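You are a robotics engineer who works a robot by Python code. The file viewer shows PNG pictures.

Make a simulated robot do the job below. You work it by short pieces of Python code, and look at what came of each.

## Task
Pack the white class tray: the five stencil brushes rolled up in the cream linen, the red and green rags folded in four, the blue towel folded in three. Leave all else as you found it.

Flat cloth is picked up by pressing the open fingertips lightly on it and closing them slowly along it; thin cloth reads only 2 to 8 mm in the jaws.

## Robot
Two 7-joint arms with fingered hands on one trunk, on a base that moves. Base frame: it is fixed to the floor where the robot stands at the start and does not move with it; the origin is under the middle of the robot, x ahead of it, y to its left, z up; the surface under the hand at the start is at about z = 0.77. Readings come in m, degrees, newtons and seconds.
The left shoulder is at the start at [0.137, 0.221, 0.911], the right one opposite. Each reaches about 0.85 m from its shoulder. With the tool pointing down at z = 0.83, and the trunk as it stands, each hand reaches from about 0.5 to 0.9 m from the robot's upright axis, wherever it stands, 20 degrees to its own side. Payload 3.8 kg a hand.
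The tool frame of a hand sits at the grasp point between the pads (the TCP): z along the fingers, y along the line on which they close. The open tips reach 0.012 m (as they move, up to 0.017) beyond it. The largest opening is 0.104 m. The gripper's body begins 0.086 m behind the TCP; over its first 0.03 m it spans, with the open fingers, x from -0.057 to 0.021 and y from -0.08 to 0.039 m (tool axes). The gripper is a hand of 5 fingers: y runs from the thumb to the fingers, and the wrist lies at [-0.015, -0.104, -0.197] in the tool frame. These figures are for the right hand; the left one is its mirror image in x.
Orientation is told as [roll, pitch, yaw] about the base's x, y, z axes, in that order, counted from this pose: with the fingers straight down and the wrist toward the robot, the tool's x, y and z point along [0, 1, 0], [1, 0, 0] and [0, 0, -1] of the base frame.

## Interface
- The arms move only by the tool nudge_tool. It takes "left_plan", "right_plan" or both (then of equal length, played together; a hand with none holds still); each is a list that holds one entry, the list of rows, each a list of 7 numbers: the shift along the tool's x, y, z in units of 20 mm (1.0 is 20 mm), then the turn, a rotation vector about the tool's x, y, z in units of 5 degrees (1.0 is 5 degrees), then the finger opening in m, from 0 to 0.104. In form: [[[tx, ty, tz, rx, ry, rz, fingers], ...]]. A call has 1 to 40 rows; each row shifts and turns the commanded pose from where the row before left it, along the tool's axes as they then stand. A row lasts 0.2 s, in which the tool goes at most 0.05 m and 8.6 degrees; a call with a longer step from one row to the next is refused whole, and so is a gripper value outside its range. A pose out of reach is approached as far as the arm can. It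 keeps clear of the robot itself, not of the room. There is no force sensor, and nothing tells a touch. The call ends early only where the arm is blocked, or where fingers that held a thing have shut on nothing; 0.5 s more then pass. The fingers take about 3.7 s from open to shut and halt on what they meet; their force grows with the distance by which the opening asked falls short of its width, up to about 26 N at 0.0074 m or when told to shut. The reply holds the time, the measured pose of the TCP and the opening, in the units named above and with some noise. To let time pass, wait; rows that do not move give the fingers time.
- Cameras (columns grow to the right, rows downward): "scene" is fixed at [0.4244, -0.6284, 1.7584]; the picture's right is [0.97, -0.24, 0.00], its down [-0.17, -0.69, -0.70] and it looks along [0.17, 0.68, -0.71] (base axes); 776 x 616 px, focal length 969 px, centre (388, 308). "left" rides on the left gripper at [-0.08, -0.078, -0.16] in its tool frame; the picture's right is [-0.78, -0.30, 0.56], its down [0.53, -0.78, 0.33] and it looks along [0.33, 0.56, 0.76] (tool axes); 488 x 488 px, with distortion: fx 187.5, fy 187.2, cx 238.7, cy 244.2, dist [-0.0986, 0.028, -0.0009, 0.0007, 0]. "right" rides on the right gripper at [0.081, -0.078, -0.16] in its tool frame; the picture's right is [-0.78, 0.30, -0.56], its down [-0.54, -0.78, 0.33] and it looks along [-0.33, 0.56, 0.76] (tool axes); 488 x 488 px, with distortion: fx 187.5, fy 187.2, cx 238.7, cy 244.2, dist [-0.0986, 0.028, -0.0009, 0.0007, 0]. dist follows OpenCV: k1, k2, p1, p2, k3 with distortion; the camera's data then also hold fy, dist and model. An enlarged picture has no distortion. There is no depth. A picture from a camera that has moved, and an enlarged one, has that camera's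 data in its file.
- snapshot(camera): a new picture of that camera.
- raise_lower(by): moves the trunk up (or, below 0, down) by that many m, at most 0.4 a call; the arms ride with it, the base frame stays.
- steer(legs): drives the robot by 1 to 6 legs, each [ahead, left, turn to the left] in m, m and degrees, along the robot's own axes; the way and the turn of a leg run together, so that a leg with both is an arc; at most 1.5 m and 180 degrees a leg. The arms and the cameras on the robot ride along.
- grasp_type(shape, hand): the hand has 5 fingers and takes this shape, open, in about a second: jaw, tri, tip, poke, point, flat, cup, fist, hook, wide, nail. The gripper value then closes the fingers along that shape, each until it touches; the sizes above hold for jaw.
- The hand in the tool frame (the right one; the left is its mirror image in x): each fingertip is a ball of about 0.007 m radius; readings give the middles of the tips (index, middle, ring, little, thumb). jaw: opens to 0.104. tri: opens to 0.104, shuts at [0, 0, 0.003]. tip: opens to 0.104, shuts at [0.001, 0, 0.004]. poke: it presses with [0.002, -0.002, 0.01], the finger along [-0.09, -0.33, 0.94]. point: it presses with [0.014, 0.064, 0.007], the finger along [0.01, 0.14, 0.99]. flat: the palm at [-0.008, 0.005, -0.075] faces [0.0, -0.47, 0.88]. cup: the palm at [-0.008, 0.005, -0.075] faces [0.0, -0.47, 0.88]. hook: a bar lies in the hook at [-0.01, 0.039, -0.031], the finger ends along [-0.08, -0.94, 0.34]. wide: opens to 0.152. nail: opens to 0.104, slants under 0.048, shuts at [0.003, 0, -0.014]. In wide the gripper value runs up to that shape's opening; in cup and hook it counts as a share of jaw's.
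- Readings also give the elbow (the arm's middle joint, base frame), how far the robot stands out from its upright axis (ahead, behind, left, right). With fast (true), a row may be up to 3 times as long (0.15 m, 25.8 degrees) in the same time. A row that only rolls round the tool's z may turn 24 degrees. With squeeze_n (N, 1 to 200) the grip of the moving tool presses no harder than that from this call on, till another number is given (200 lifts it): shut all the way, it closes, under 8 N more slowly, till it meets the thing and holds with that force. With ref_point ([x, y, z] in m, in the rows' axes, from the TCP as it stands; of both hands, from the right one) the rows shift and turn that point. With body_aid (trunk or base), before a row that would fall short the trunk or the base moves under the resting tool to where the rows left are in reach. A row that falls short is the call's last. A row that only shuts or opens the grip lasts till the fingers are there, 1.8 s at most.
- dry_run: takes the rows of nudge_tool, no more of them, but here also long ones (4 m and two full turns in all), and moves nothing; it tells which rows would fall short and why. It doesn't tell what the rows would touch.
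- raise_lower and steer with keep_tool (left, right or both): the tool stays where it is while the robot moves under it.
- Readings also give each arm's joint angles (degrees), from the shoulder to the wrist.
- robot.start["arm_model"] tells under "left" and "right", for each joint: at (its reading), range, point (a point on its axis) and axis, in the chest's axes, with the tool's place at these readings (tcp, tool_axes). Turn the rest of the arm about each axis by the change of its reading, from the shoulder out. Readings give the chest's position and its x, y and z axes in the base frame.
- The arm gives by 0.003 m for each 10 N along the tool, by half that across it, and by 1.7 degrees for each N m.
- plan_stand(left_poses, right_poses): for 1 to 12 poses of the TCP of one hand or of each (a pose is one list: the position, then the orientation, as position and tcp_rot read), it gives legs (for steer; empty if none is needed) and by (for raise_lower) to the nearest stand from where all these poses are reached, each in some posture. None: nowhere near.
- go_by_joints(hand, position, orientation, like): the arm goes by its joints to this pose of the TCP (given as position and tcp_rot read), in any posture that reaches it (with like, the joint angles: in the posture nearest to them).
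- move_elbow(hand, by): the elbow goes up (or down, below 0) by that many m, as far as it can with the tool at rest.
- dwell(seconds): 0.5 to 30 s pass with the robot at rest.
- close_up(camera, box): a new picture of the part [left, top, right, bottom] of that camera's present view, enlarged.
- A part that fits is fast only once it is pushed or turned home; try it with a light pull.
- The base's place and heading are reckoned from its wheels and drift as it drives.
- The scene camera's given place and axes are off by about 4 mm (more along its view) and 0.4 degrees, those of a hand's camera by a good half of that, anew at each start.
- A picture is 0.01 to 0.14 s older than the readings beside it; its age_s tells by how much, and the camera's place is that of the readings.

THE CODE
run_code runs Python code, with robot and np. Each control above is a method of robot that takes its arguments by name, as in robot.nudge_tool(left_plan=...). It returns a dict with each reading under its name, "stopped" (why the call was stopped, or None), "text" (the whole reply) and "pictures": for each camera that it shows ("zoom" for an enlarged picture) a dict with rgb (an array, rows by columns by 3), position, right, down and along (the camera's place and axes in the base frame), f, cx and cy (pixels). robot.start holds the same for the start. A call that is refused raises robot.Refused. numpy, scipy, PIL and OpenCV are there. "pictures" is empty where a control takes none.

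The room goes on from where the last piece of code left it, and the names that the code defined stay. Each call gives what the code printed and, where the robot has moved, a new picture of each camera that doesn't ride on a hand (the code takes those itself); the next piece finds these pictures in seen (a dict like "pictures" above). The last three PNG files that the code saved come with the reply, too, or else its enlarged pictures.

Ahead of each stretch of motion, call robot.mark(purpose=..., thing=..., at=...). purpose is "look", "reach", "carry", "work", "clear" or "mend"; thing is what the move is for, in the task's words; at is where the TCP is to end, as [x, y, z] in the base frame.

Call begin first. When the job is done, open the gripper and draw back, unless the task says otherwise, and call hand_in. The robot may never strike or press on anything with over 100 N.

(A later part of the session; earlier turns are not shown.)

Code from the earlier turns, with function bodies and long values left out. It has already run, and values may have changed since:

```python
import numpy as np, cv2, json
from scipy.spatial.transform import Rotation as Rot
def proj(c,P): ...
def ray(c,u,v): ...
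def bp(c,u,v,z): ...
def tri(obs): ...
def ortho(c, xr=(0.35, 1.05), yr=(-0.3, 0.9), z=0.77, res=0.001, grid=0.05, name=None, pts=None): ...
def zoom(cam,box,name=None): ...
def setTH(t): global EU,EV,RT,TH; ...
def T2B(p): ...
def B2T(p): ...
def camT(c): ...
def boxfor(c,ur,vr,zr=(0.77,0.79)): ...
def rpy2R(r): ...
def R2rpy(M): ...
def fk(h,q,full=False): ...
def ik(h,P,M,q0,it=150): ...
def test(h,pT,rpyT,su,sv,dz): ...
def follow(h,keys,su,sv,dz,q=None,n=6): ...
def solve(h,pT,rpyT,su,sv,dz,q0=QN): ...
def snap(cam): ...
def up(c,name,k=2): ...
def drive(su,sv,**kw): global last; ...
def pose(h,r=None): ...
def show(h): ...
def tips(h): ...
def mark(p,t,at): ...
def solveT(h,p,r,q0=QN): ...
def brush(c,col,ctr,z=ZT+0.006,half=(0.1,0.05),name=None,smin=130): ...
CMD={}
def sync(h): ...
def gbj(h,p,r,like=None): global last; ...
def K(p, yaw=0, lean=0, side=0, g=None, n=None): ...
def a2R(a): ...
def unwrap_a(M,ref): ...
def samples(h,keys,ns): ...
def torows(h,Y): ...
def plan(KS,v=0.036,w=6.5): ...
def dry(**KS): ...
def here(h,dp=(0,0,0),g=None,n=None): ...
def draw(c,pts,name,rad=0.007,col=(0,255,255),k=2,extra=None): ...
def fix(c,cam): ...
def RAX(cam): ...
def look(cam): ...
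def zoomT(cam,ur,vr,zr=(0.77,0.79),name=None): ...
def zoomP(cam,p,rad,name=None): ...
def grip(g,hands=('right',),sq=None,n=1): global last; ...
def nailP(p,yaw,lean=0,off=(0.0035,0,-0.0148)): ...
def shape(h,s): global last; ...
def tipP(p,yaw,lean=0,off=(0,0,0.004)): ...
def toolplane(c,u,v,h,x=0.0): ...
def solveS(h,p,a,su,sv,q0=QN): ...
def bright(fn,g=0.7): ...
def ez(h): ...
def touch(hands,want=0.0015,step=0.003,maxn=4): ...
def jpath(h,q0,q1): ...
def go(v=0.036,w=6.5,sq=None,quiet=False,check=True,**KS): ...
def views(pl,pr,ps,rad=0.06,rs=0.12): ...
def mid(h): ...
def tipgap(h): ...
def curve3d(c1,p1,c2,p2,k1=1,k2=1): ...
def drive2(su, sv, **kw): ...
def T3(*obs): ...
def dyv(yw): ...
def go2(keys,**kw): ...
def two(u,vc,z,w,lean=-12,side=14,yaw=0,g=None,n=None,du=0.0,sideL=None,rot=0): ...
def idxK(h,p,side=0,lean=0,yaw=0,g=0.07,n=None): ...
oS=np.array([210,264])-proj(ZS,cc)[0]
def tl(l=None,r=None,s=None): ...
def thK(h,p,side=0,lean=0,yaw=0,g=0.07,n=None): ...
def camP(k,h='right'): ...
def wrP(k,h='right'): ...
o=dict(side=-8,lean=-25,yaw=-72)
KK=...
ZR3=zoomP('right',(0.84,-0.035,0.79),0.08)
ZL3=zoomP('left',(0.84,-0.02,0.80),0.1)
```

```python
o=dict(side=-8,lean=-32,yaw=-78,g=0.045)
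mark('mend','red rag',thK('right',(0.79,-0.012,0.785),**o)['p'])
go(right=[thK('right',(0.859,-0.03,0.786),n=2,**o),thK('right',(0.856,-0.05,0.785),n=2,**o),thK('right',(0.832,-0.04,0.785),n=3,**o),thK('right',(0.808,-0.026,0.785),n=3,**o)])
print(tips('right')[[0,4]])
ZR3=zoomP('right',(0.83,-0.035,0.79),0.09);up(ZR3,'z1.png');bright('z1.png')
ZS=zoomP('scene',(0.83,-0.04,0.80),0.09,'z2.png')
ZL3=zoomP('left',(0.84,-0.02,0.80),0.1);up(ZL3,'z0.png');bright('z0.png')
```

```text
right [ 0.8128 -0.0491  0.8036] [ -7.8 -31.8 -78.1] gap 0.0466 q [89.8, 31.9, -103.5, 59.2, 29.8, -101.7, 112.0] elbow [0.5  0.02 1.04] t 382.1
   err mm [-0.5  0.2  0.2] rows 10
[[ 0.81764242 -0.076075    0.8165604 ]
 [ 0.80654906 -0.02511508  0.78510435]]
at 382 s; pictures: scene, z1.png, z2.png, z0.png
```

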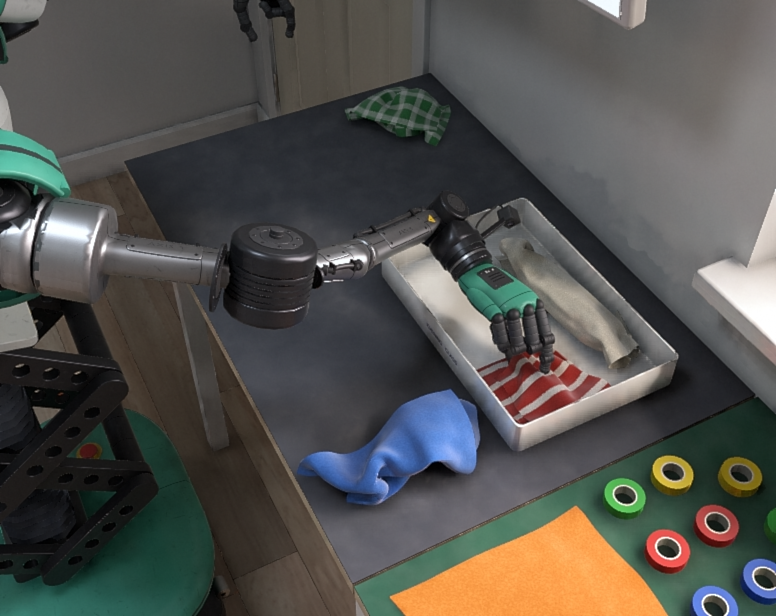

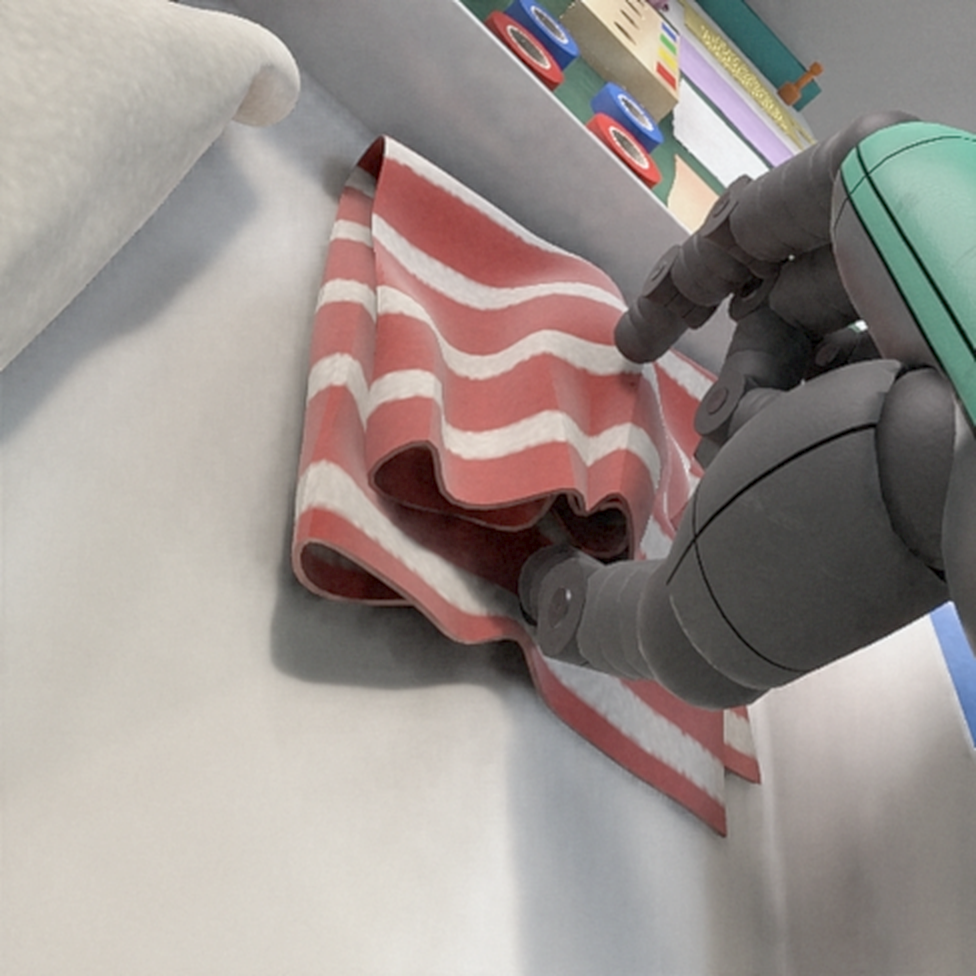

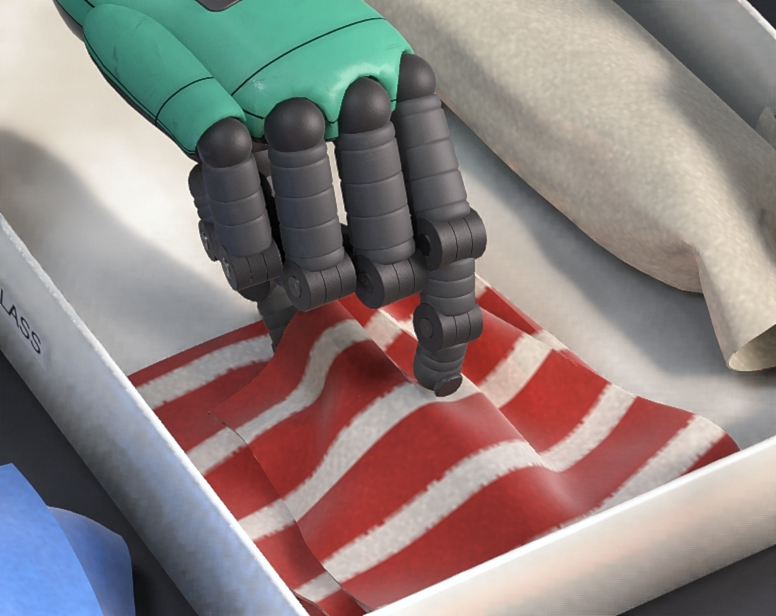

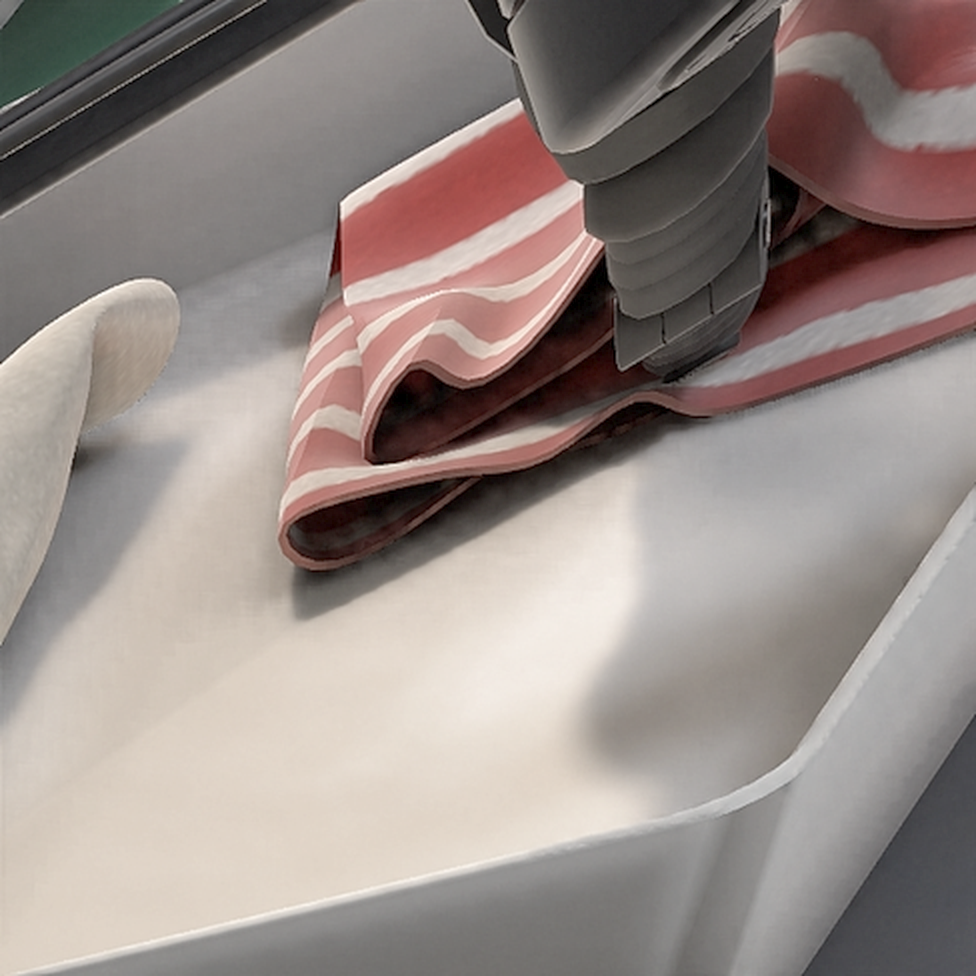

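```python
ZL2,ZR2=ZL3,ZR3
print('far hem',*tl((285,535),(299,558)))
print('far corner',*tl((368,448),(370,480)))
for nm,uv,z in [('c',(726,836),0.775),('b',(760,783),0.773),('crease far',(385,137),0.79)]:
    print(nm,bp(ZR3,uv[0]/2,uv[1]/2,z).round(3))
print('a',bp(ZS,210-oS[0],410-oS[1],0.779).round(3))
ZR4=zoomP('right',(0.805,-0.035,0.79),0.04);up(ZR4,'z1.png');bright('z1.png')
ZL4=zoomP('left',(0.79,-0.02,0.79),0.08);up(ZL4,'z0.png');bright('z0.png')
```

```text
far hem [0.8549 0.0054 0.7826] [0.0011 0.0011]
far corner [ 0.8507 -0.0187  0.7827] [0.001 0.001]
c [ 0.749 -0.01   0.775]
b [ 0.733 -0.032  0.773]
crease far [ 0.893 -0.12   0.79 ]
a [ 0.77  -0.034  0.779]
at 382 s; pictures: z1.png, z0.png
```

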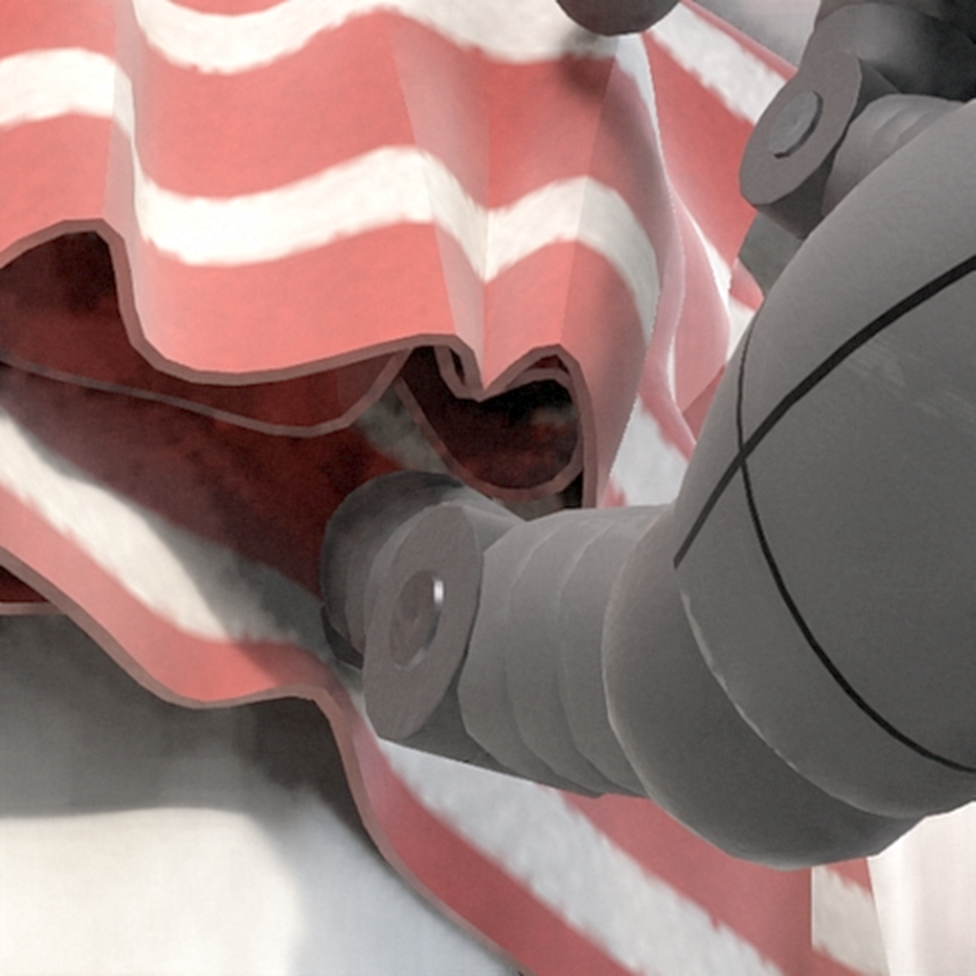

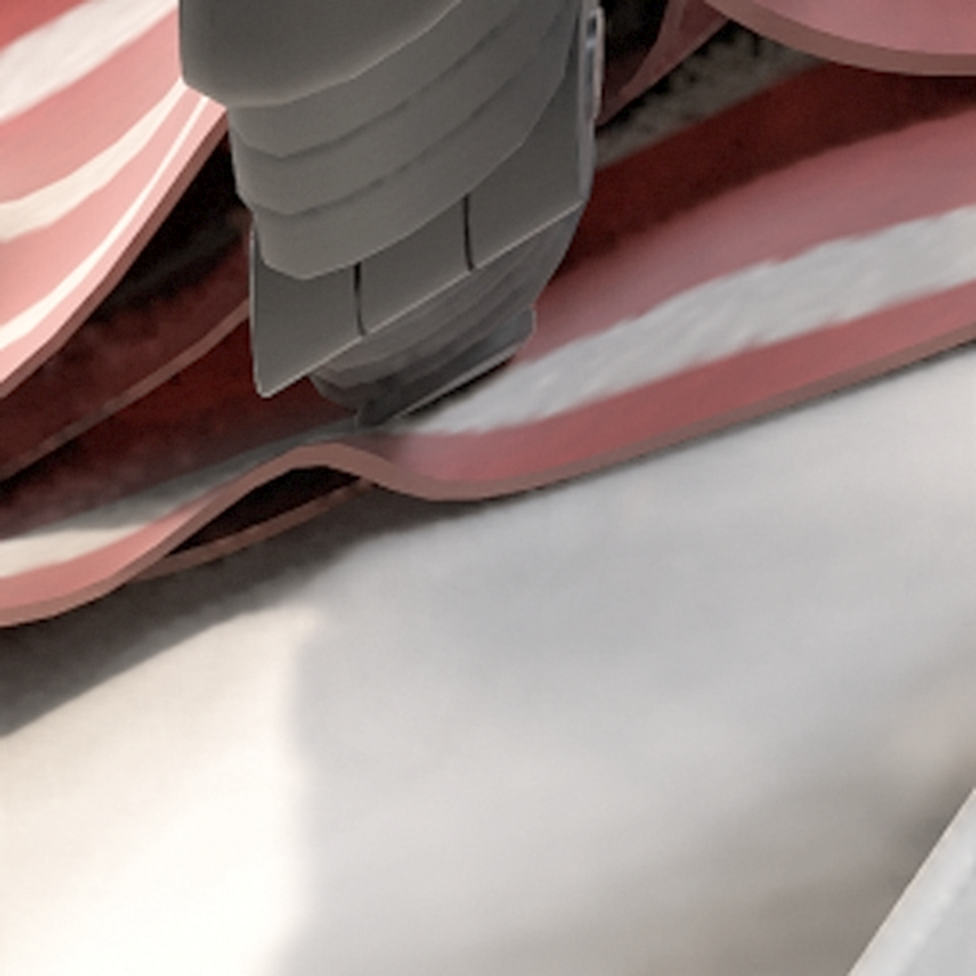

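```python
go(right=[thK('right',(0.826,-0.026,0.785),n=2,**o),thK('right',(0.848,-0.03,0.785),n=3,**o),thK('right',(0.85,-0.029,0.790),n=1,**o),thK('right',(0.853,0.0,0.794),n=3,**o)])
print(tips('right')[[0,4]])
ZR3=zoomP('right',(0.84,-0.035,0.79),0.07);up(ZR3,'z1.png');bright('z1.png')
ZS=zoomP('scene',(0.83,-0.04,0.80),0.09,'z2.png')
ZL3=zoomP('left',(0.84,-0.02,0.80),0.1);up(ZL3,'z0.png');bright('z0.png')
```

```text
right [ 0.858  -0.0222  0.8116] [ -8.1 -32.  -77.9] gap 0.0462 q [88.3, 16.4, -101.3, 34.4, 29.0, -94.9, 104.9] elbow [0.53 0.1  1.03] t 384.2
   err mm [-0.4  1.1 -0.8] rows 9
[[ 8.62794189e-01 -4.91173905e-02  8.24659809e-01]
 [ 8.52916211e-01  5.43334289e-04  7.93023944e-01]]
at 384 s; pictures: scene, z1.png, z2.png, z0.png
```

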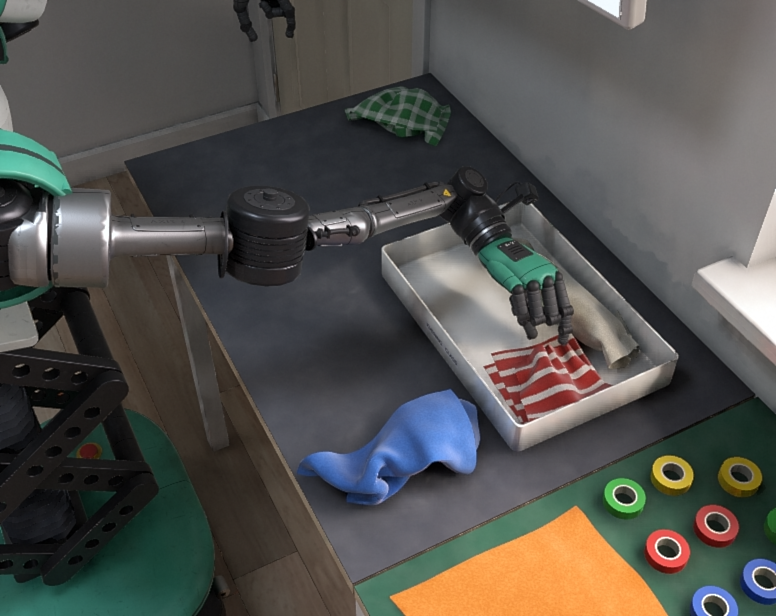

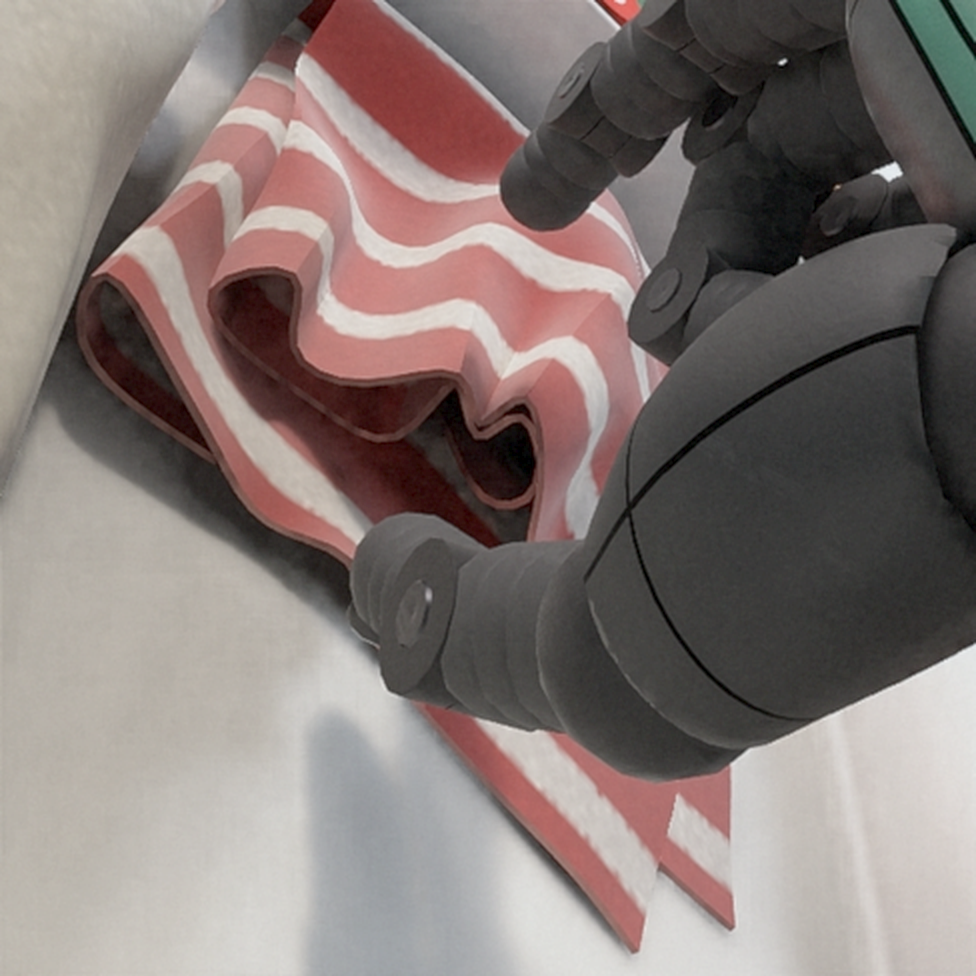

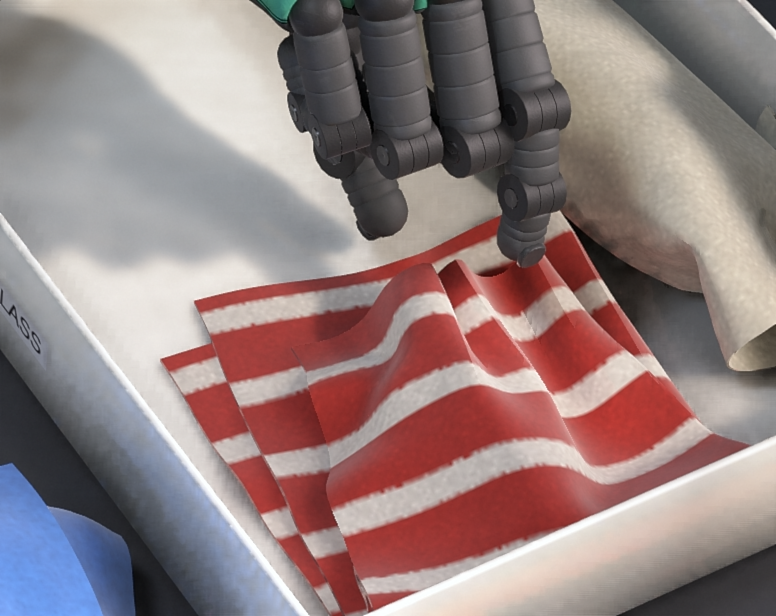

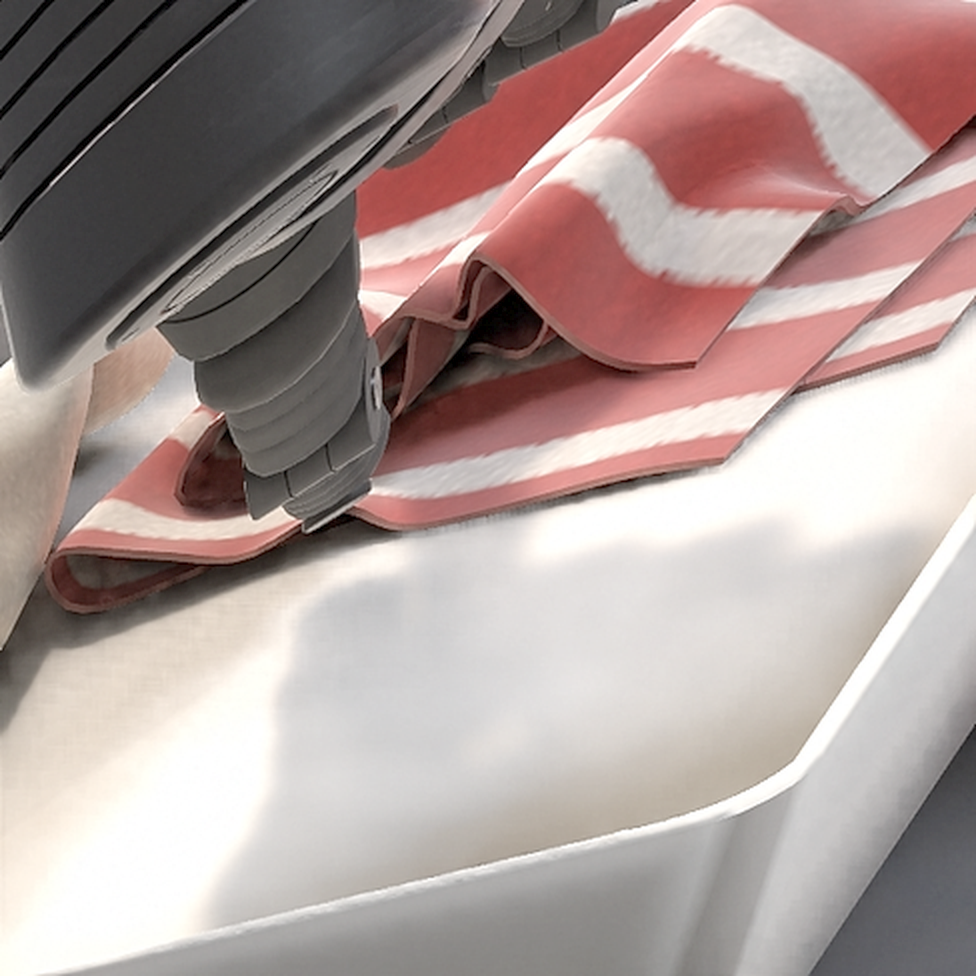

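```python
ZL2,ZR2=ZL3,ZR3
cc=bp(ZR2,637/2,951/2,0.775);print('c by right cam',cc)
oL=np.array([724,462])/2-proj(ZL2,cc)[0];oS=np.array([194,300])-proj(ZS,cc)[0];print(oL,oS)
print('far hem',*tl((50,565),(85,295)))
print('peak',*tl((482,260),(528,402),(430,265)))
print('tube bottom',*tl((512,357),(505,506)))
print('tube near',*tl((545,325),(534,478)))
print('valley',*tl((462,325),(484,434)))
print('far corner',*tl((178,490),(211,300)))
print('a',*tl((697,366),None,(293,348)))
ZR4=zoomP('right',(0.838,-0.04,0.79),0.03);up(ZR4,'z1.png');bright('z1.png')
ZL4=zoomP('left',(0.83,-0.03,0.79),0.08);up(ZL4,'z0.png');bright('z0.png')
```

```text
c by right cam [0.79297096 0.00738818 0.775     ]
[-10.2569206   -7.72596628] [ 3.16533648 -3.10338204]
far hem [ 0.9048 -0.0126  0.7862] [0.0013 0.0013]
peak [ 0.846  -0.0339  0.8037] [0.0006 0.0002 0.0005]
tube bottom [ 0.8366 -0.0311  0.7886] [0.0012 0.0012]
tube near [ 0.8339 -0.0374  0.7905] [0.0023 0.0023]
valley [ 0.8465 -0.034   0.7947] [0.0003 0.0003]
far corner [ 0.8893 -0.0319  0.7844] [0.0006 0.0006]
a [ 0.8075 -0.0246  0.7781] [0. 0.]
at 384 s; pictures: z1.png, z0.png
```

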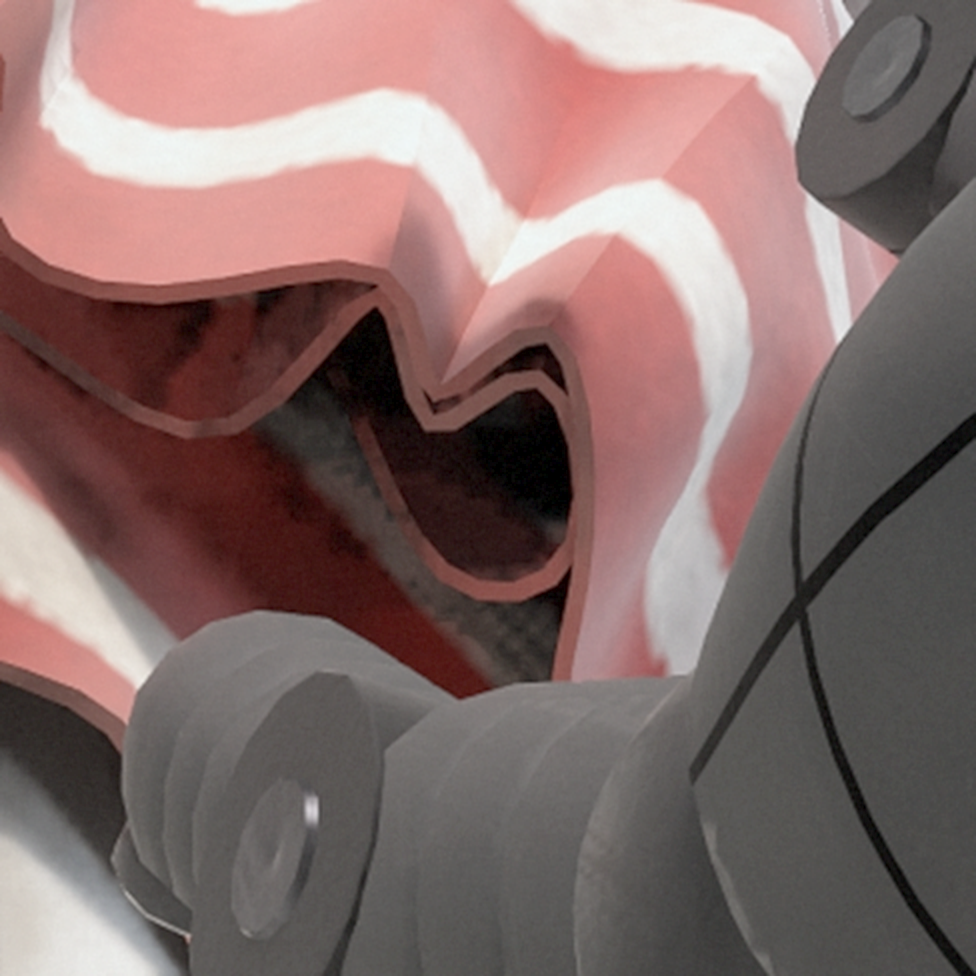

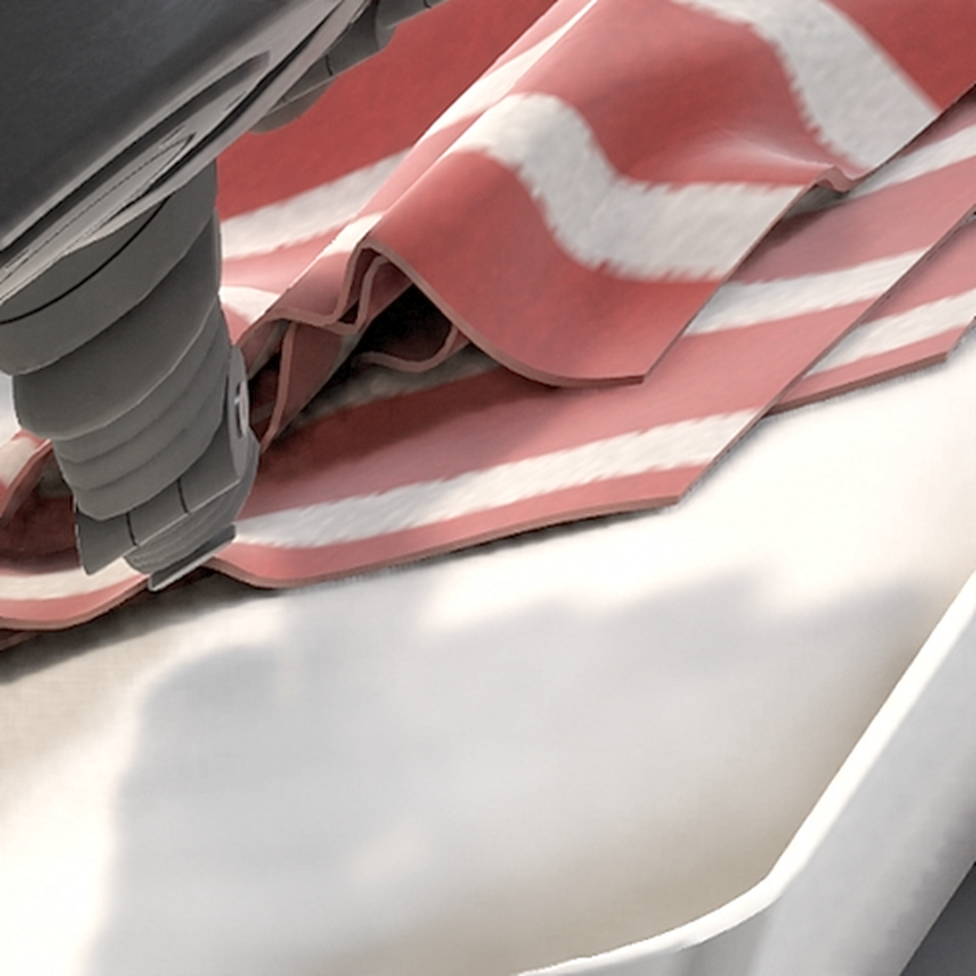

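```python
def tt(th,ix,side,n=None):
    th=np.array(th,float);ix=np.array(ix,float);d=ix-th;r=np.linalg.norm(d)
    yaw=np.degrees(np.arctan2(d[1],d[0]));lean=-np.degrees(np.arcsin(d[2]/r));g=max(r-0.015,0)
    return K((th+ix)/2-a2R([side,lean,yaw])@np.array([0,0,0.0035]),yaw=yaw,lean=lean,side=side,g=g,n=n)
k1=tt((0.797,0.028,0.80),(0.856,-0.012,0.803),-33);k2=tt((0.799,0.012,0.79),(0.856,-0.028,0.791),-35,n=2);k3=tt((0.80,-0.003,0.786),(0.856,-0.046,0.790),-35,n=3)
for k in (k1,k2,k3,tt((0.80,-0.003,0.781),(0.818,-0.022,0.788),-35)): print(k['p'].round(3),k['a'].round(),round(k['g'],3),solveT('right',k['p'],k['a'])[:3],camP(k).round(3))
go(right=[K((0.845,0.0,0.825),side=-20,lean=-18,yaw=-55,g=0.052),k1,k2])
print(tips('right')[[0,4]])
ZR3=zoomP('right',(0.83,-0.025,0.785),0.06);up(ZR3,'z1.png');bright('z1.png')
ZS=zoomP('scene',(0.83,-0.04,0.80),0.09,'z2.png')
ZL3=zoomP('left',(0.84,-0.02,0.80),0.1);up(ZL3,'z0.png');bright('z0.png')
```

```text
[0.827 0.01  0.804] [-33.  -2. -34.] 0.056 (array([ 85.,  34., -84.,  64.,  30., -91.,  57.]), 0, 24) [0.847 0.184 0.891]
[ 0.829 -0.006  0.793] [-35.  -1. -35.] 0.055 (array([ 84.,  32., -83.,  58.,  29., -90.,  54.]), 0, 25) [0.855 0.169 0.877]
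[ 0.829 -0.023  0.791] [-35.  -3. -38.] 0.056 (array([ 82.,  33., -81.,  57.,  26., -90.,  55.]), 0, 25) [0.86  0.153 0.871]
[ 0.81  -0.011  0.787] [-35. -15. -47.] 0.012 (array([ 80.,  31., -84.,  61.,  18., -99.,  71.]), 0, 16) [0.858 0.169 0.849]
right [ 0.8287 -0.006   0.7931] [-34.9  -0.9 -34.7] gap 0.0551 q [93.8, 32.6, -101.7, 59.3, 43.3, -85.3, 59.7] elbow [0.5  0.02 1.06] t 386.8
   err mm [ 0.1  0.3 -0.3] rows 11
[[ 0.85594829 -0.02663762  0.79072542]
 [ 0.79811117  0.01349469  0.78998005]]
at 387 s; pictures: scene, z1.png, z2.png, z0.png
```

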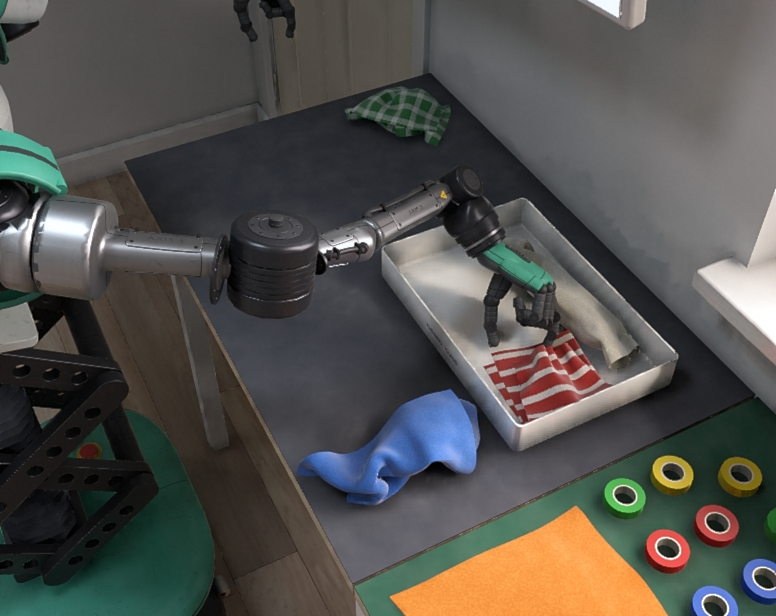

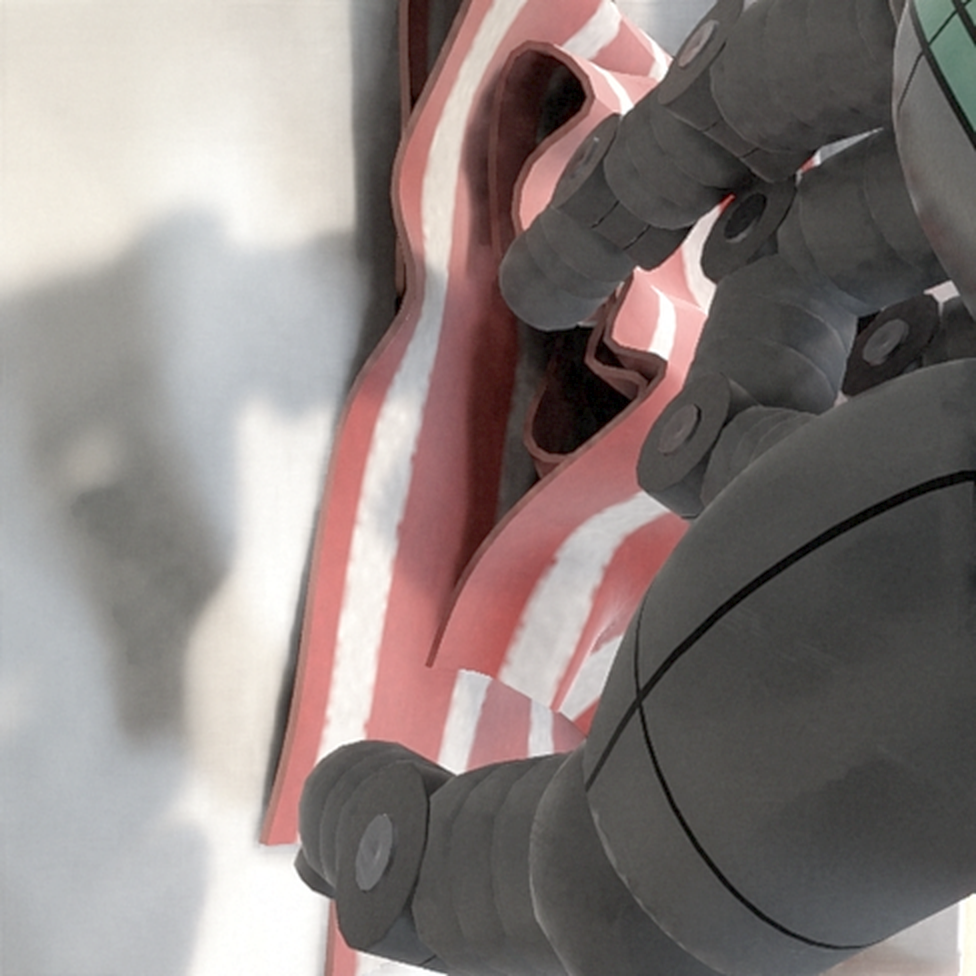

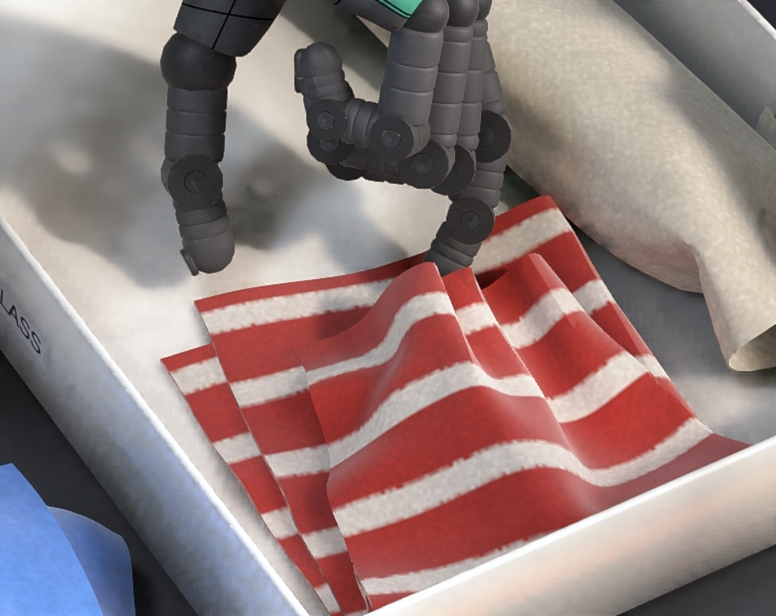

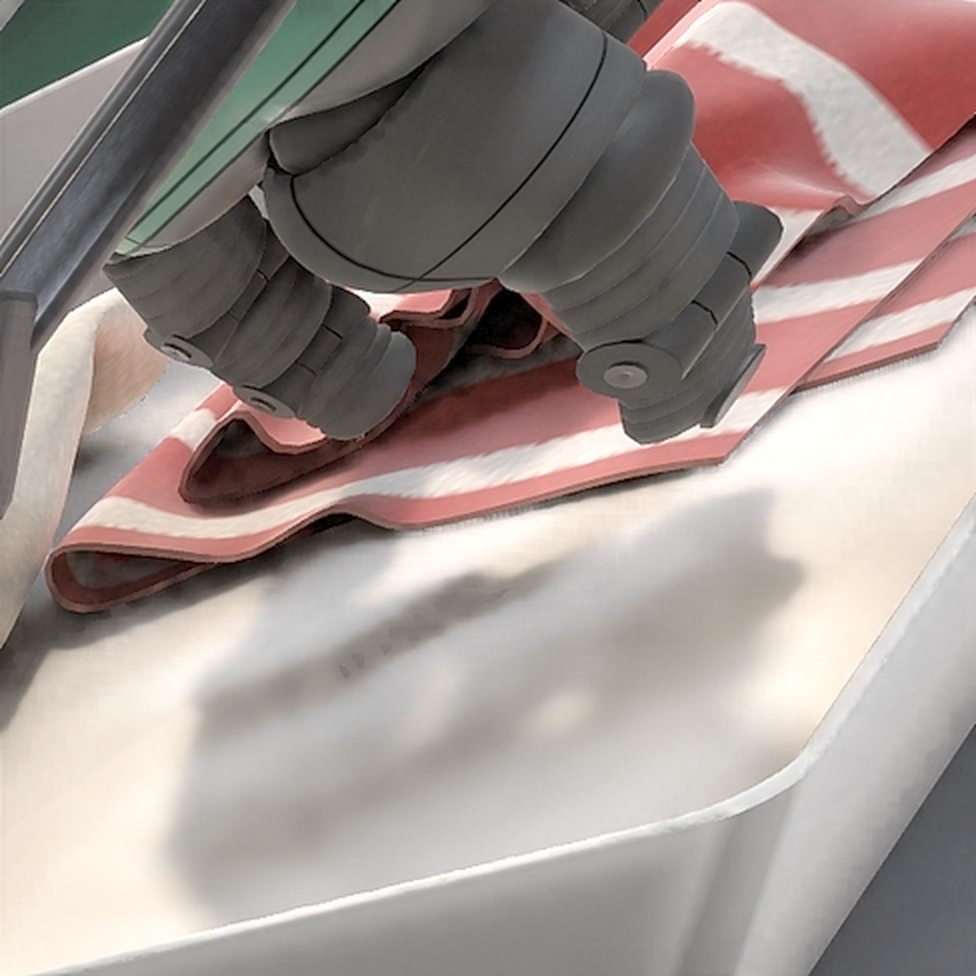

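```python
go(right=[tt((0.796,0.006,0.787),(0.847,-0.029,0.7885),-35,n=2),tt((0.801,-0.003,0.784),(0.847,-0.044,0.789),-35,n=3),tt((0.801,-0.003,0.779),(0.845,-0.045,0.7885),-35,n=2)])
print(tips('right')[[0,4]],ez('right'))
ZR3=zoomP('right',(0.83,-0.025,0.785),0.05);up(ZR3,'z1.png');bright('z1.png')
ZS=zoomP('scene',(0.83,-0.04,0.80),0.09,'z2.png')
ZL3=zoomP('left',(0.84,-0.02,0.80),0.1);up(ZL3,'z0.png');bright('z0.png')
```

```text
right [ 0.8247 -0.0204  0.789 ] [-34.9  -8.6 -43.6] gap 0.0466 q [92.7, 30.0, -104.4, 55.4, 40.4, -88.9, 70.2] elbow [0.51 0.03 1.05] t 388.7
   err mm [0.6 1.9 2.4] rows 7
[[ 0.84516156 -0.04239481  0.78979191]
 [ 0.80021561 -0.00162873  0.78297656]] 0.0024173070766311255
at 389 s; pictures: scene, z1.png, z2.png, z0.png
```

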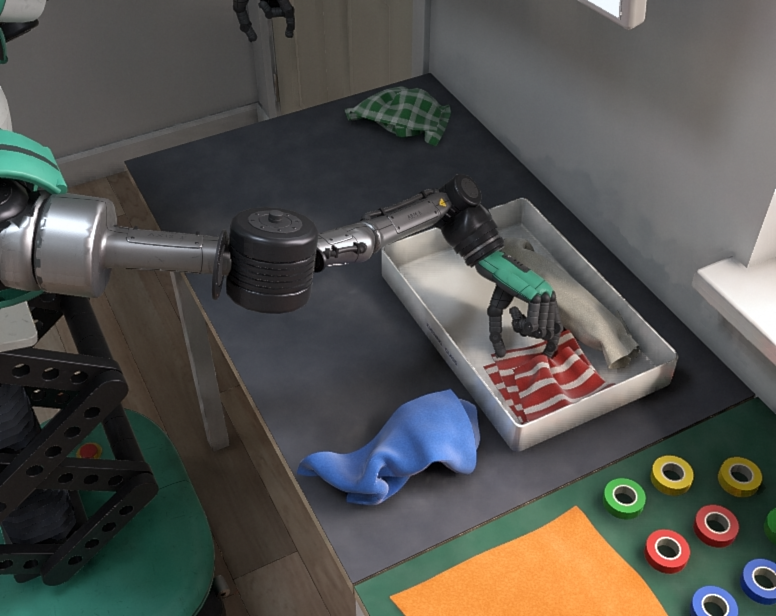

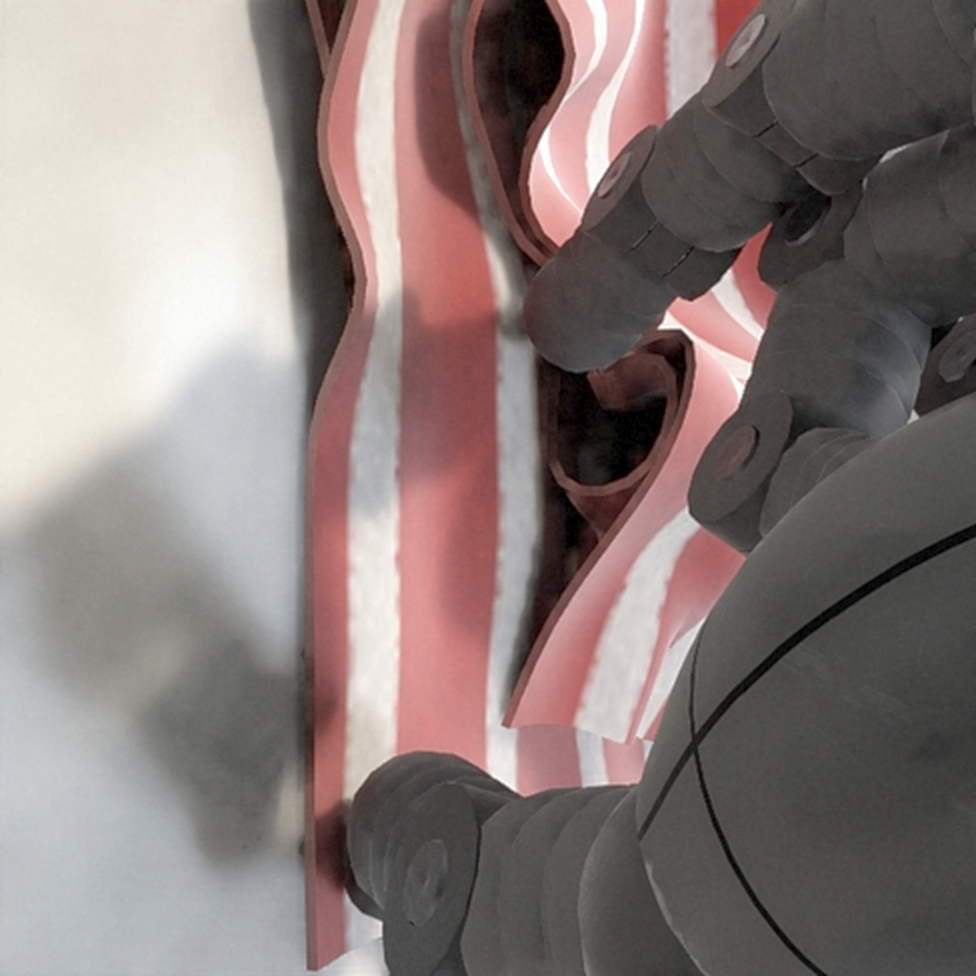

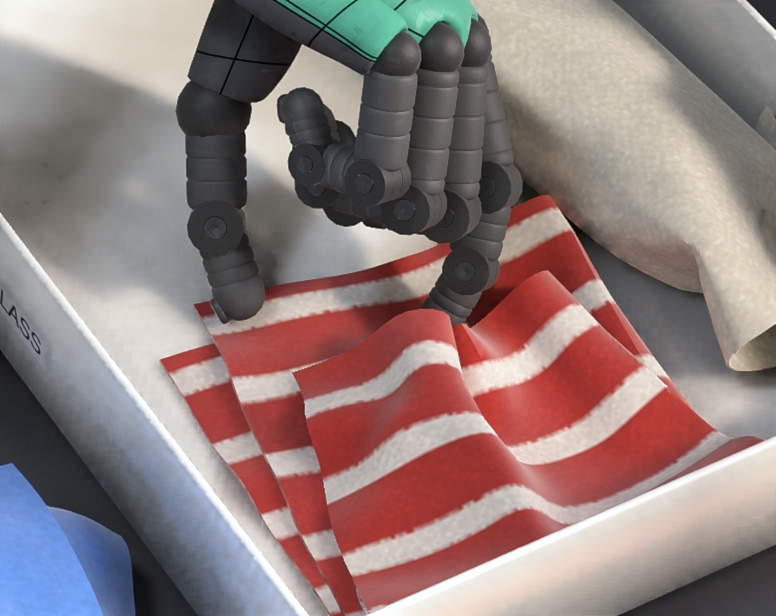

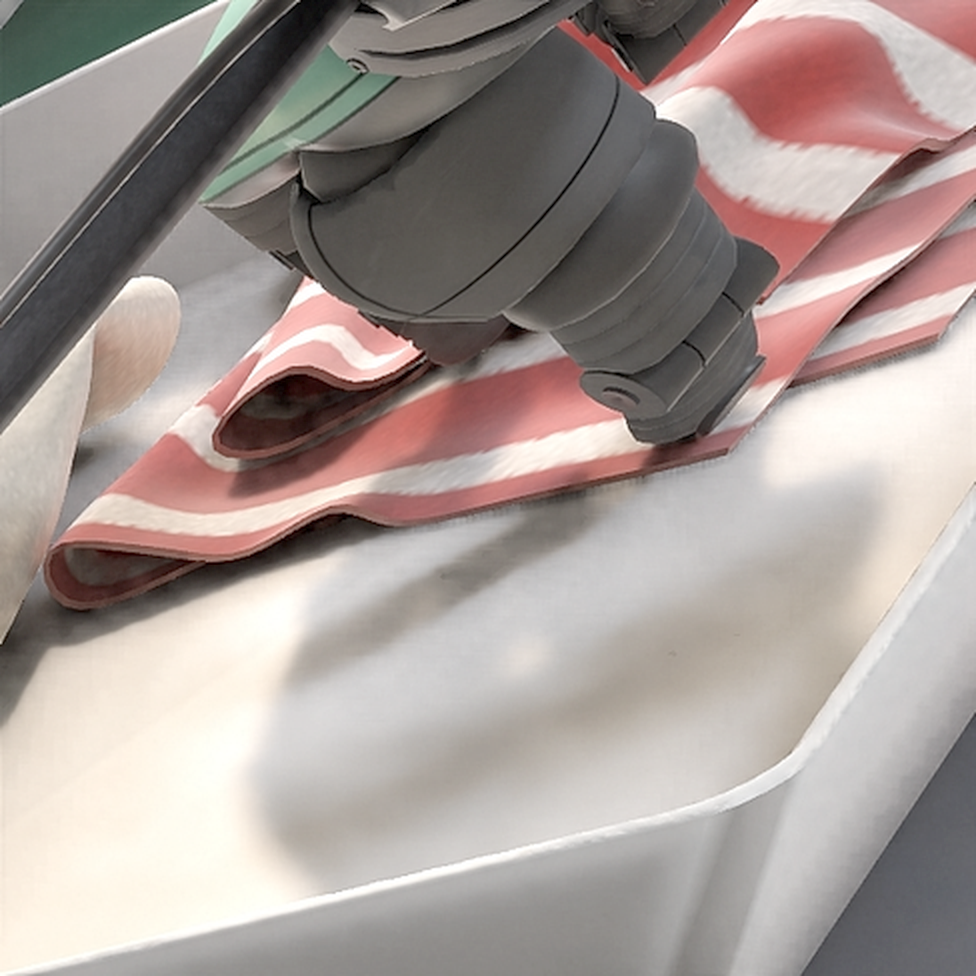

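```python
def rowto(h,k):
    P,M=CMD[h];M2=a2R(k['a']);return list(M.T@(k['p']-P)/0.02)+list(np.degrees(Rot.from_matrix(M.T@M2).as_rotvec())/5)+[k['g'] if k['g'] is not None else 0.04]
def drylong(**KS):
    out={}
    for h,keys in KS.items():
        sv=CMD[h];R=[]
        for k in keys: R.append([float(x) for x in rowto(h,k)]);CMD[h]=(k['p'],a2R(k['a']))
        CMD[h]=sv;out[h+'_plan']=[R]
    t=robot.dry_run(**out)['text'];print('\n'.join(l for l in t.split('\n') if 'fingertips' not in l)[:900])
for sp,sr,sl in [(0.09,-15,-8),(0.09,-22,-12)]:
    drylong(right=[K((0.80,0.0,0.95),yaw=0),K((0.70,0.25,0.92),yaw=70),K((0.70,0.43,0.90),yaw=90,side=sr),K((0.70,0.43,0.79),yaw=90,side=sr)],
        left=[K((0.77,0.70,0.92),yaw=-30),K((0.79,0.65,0.92),yaw=-70),K((0.70+sp,0.43,0.90),yaw=-90,side=sl),K((0.70+sp,0.43,0.79),yaw=-90,side=sl)])
    print(solveT('right',(0.70,0.43,0.79),(sr,0,90)),solveT('left',(0.79,0.43,0.79),(sl,0,-90)))
```

```text
every row is in reach
(array([ 69.,  26., -69.,  94.,  69., -58., -36.]), 0, 49, array([0.48, 0.05, 0.96])) (array([ 79.,  13., -60.,  42.,  95., -82., -67.]), 0, 33, array([0.52, 0.64, 1.  ]))
every row is in reach
(array([ 67.,  28., -69., 100.,  60., -55., -33.]), 0, 44, array([0.47, 0.04, 0.95])) (array([ 82.,   8., -59.,  30.,  95., -86., -70.]), 0, 28, array([0.53, 0.61, 1.01]))
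at 389 s; pictures: scene
```

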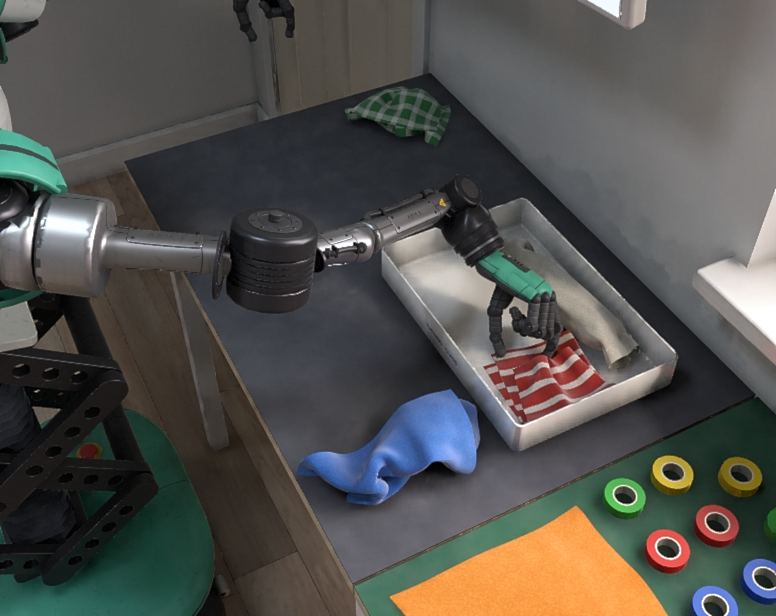

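```python
drylong(right=[K((0.80,0.0,0.95),yaw=0),K((0.66,0.36,0.90),side=25),K((0.66,0.36,0.785),side=25)],
        left=[K((0.77,0.70,0.92),yaw=-30),K((0.665,0.45,0.905),side=-25),K((0.665,0.45,0.79),side=-25)])
mark('mend','red rag',(0.84,-0.06,0.79))
go(right=[tt((0.80,0.002,0.797),(0.845,-0.034,0.803),-32,n=2),K((0.835,-0.035,0.832),side=-14,lean=-4,yaw=-22,g=0.045),K((0.84,-0.055,0.828),side=-10,lean=0,yaw=-8,g=0.04)])
ZR3=zoomP('right',(0.835,-0.055,0.785),0.07);up(ZR3,'z1.png');bright('z1.png')
ZS=zoomP('scene',(0.83,-0.04,0.80),0.09,'z2.png')
ZL3=zoomP('left',(0.84,-0.02,0.80),0.1);up(ZL3,'z0.png');bright('z0.png')
```

```text
every row is in reach
right [ 0.8404 -0.0547  0.8276] [-9.9 -0.2 -8.2] gap 0.0398 q [97.0, 59.0, -96.2, 74.8, 62.1, -51.1, 32.9] elbow [ 0.42 -0.08  1.08] t 390.9
   err mm [ 0.4  0.3 -0.4] rows 9
at 391 s; pictures: scene, z1.png, z2.png, z0.png
```

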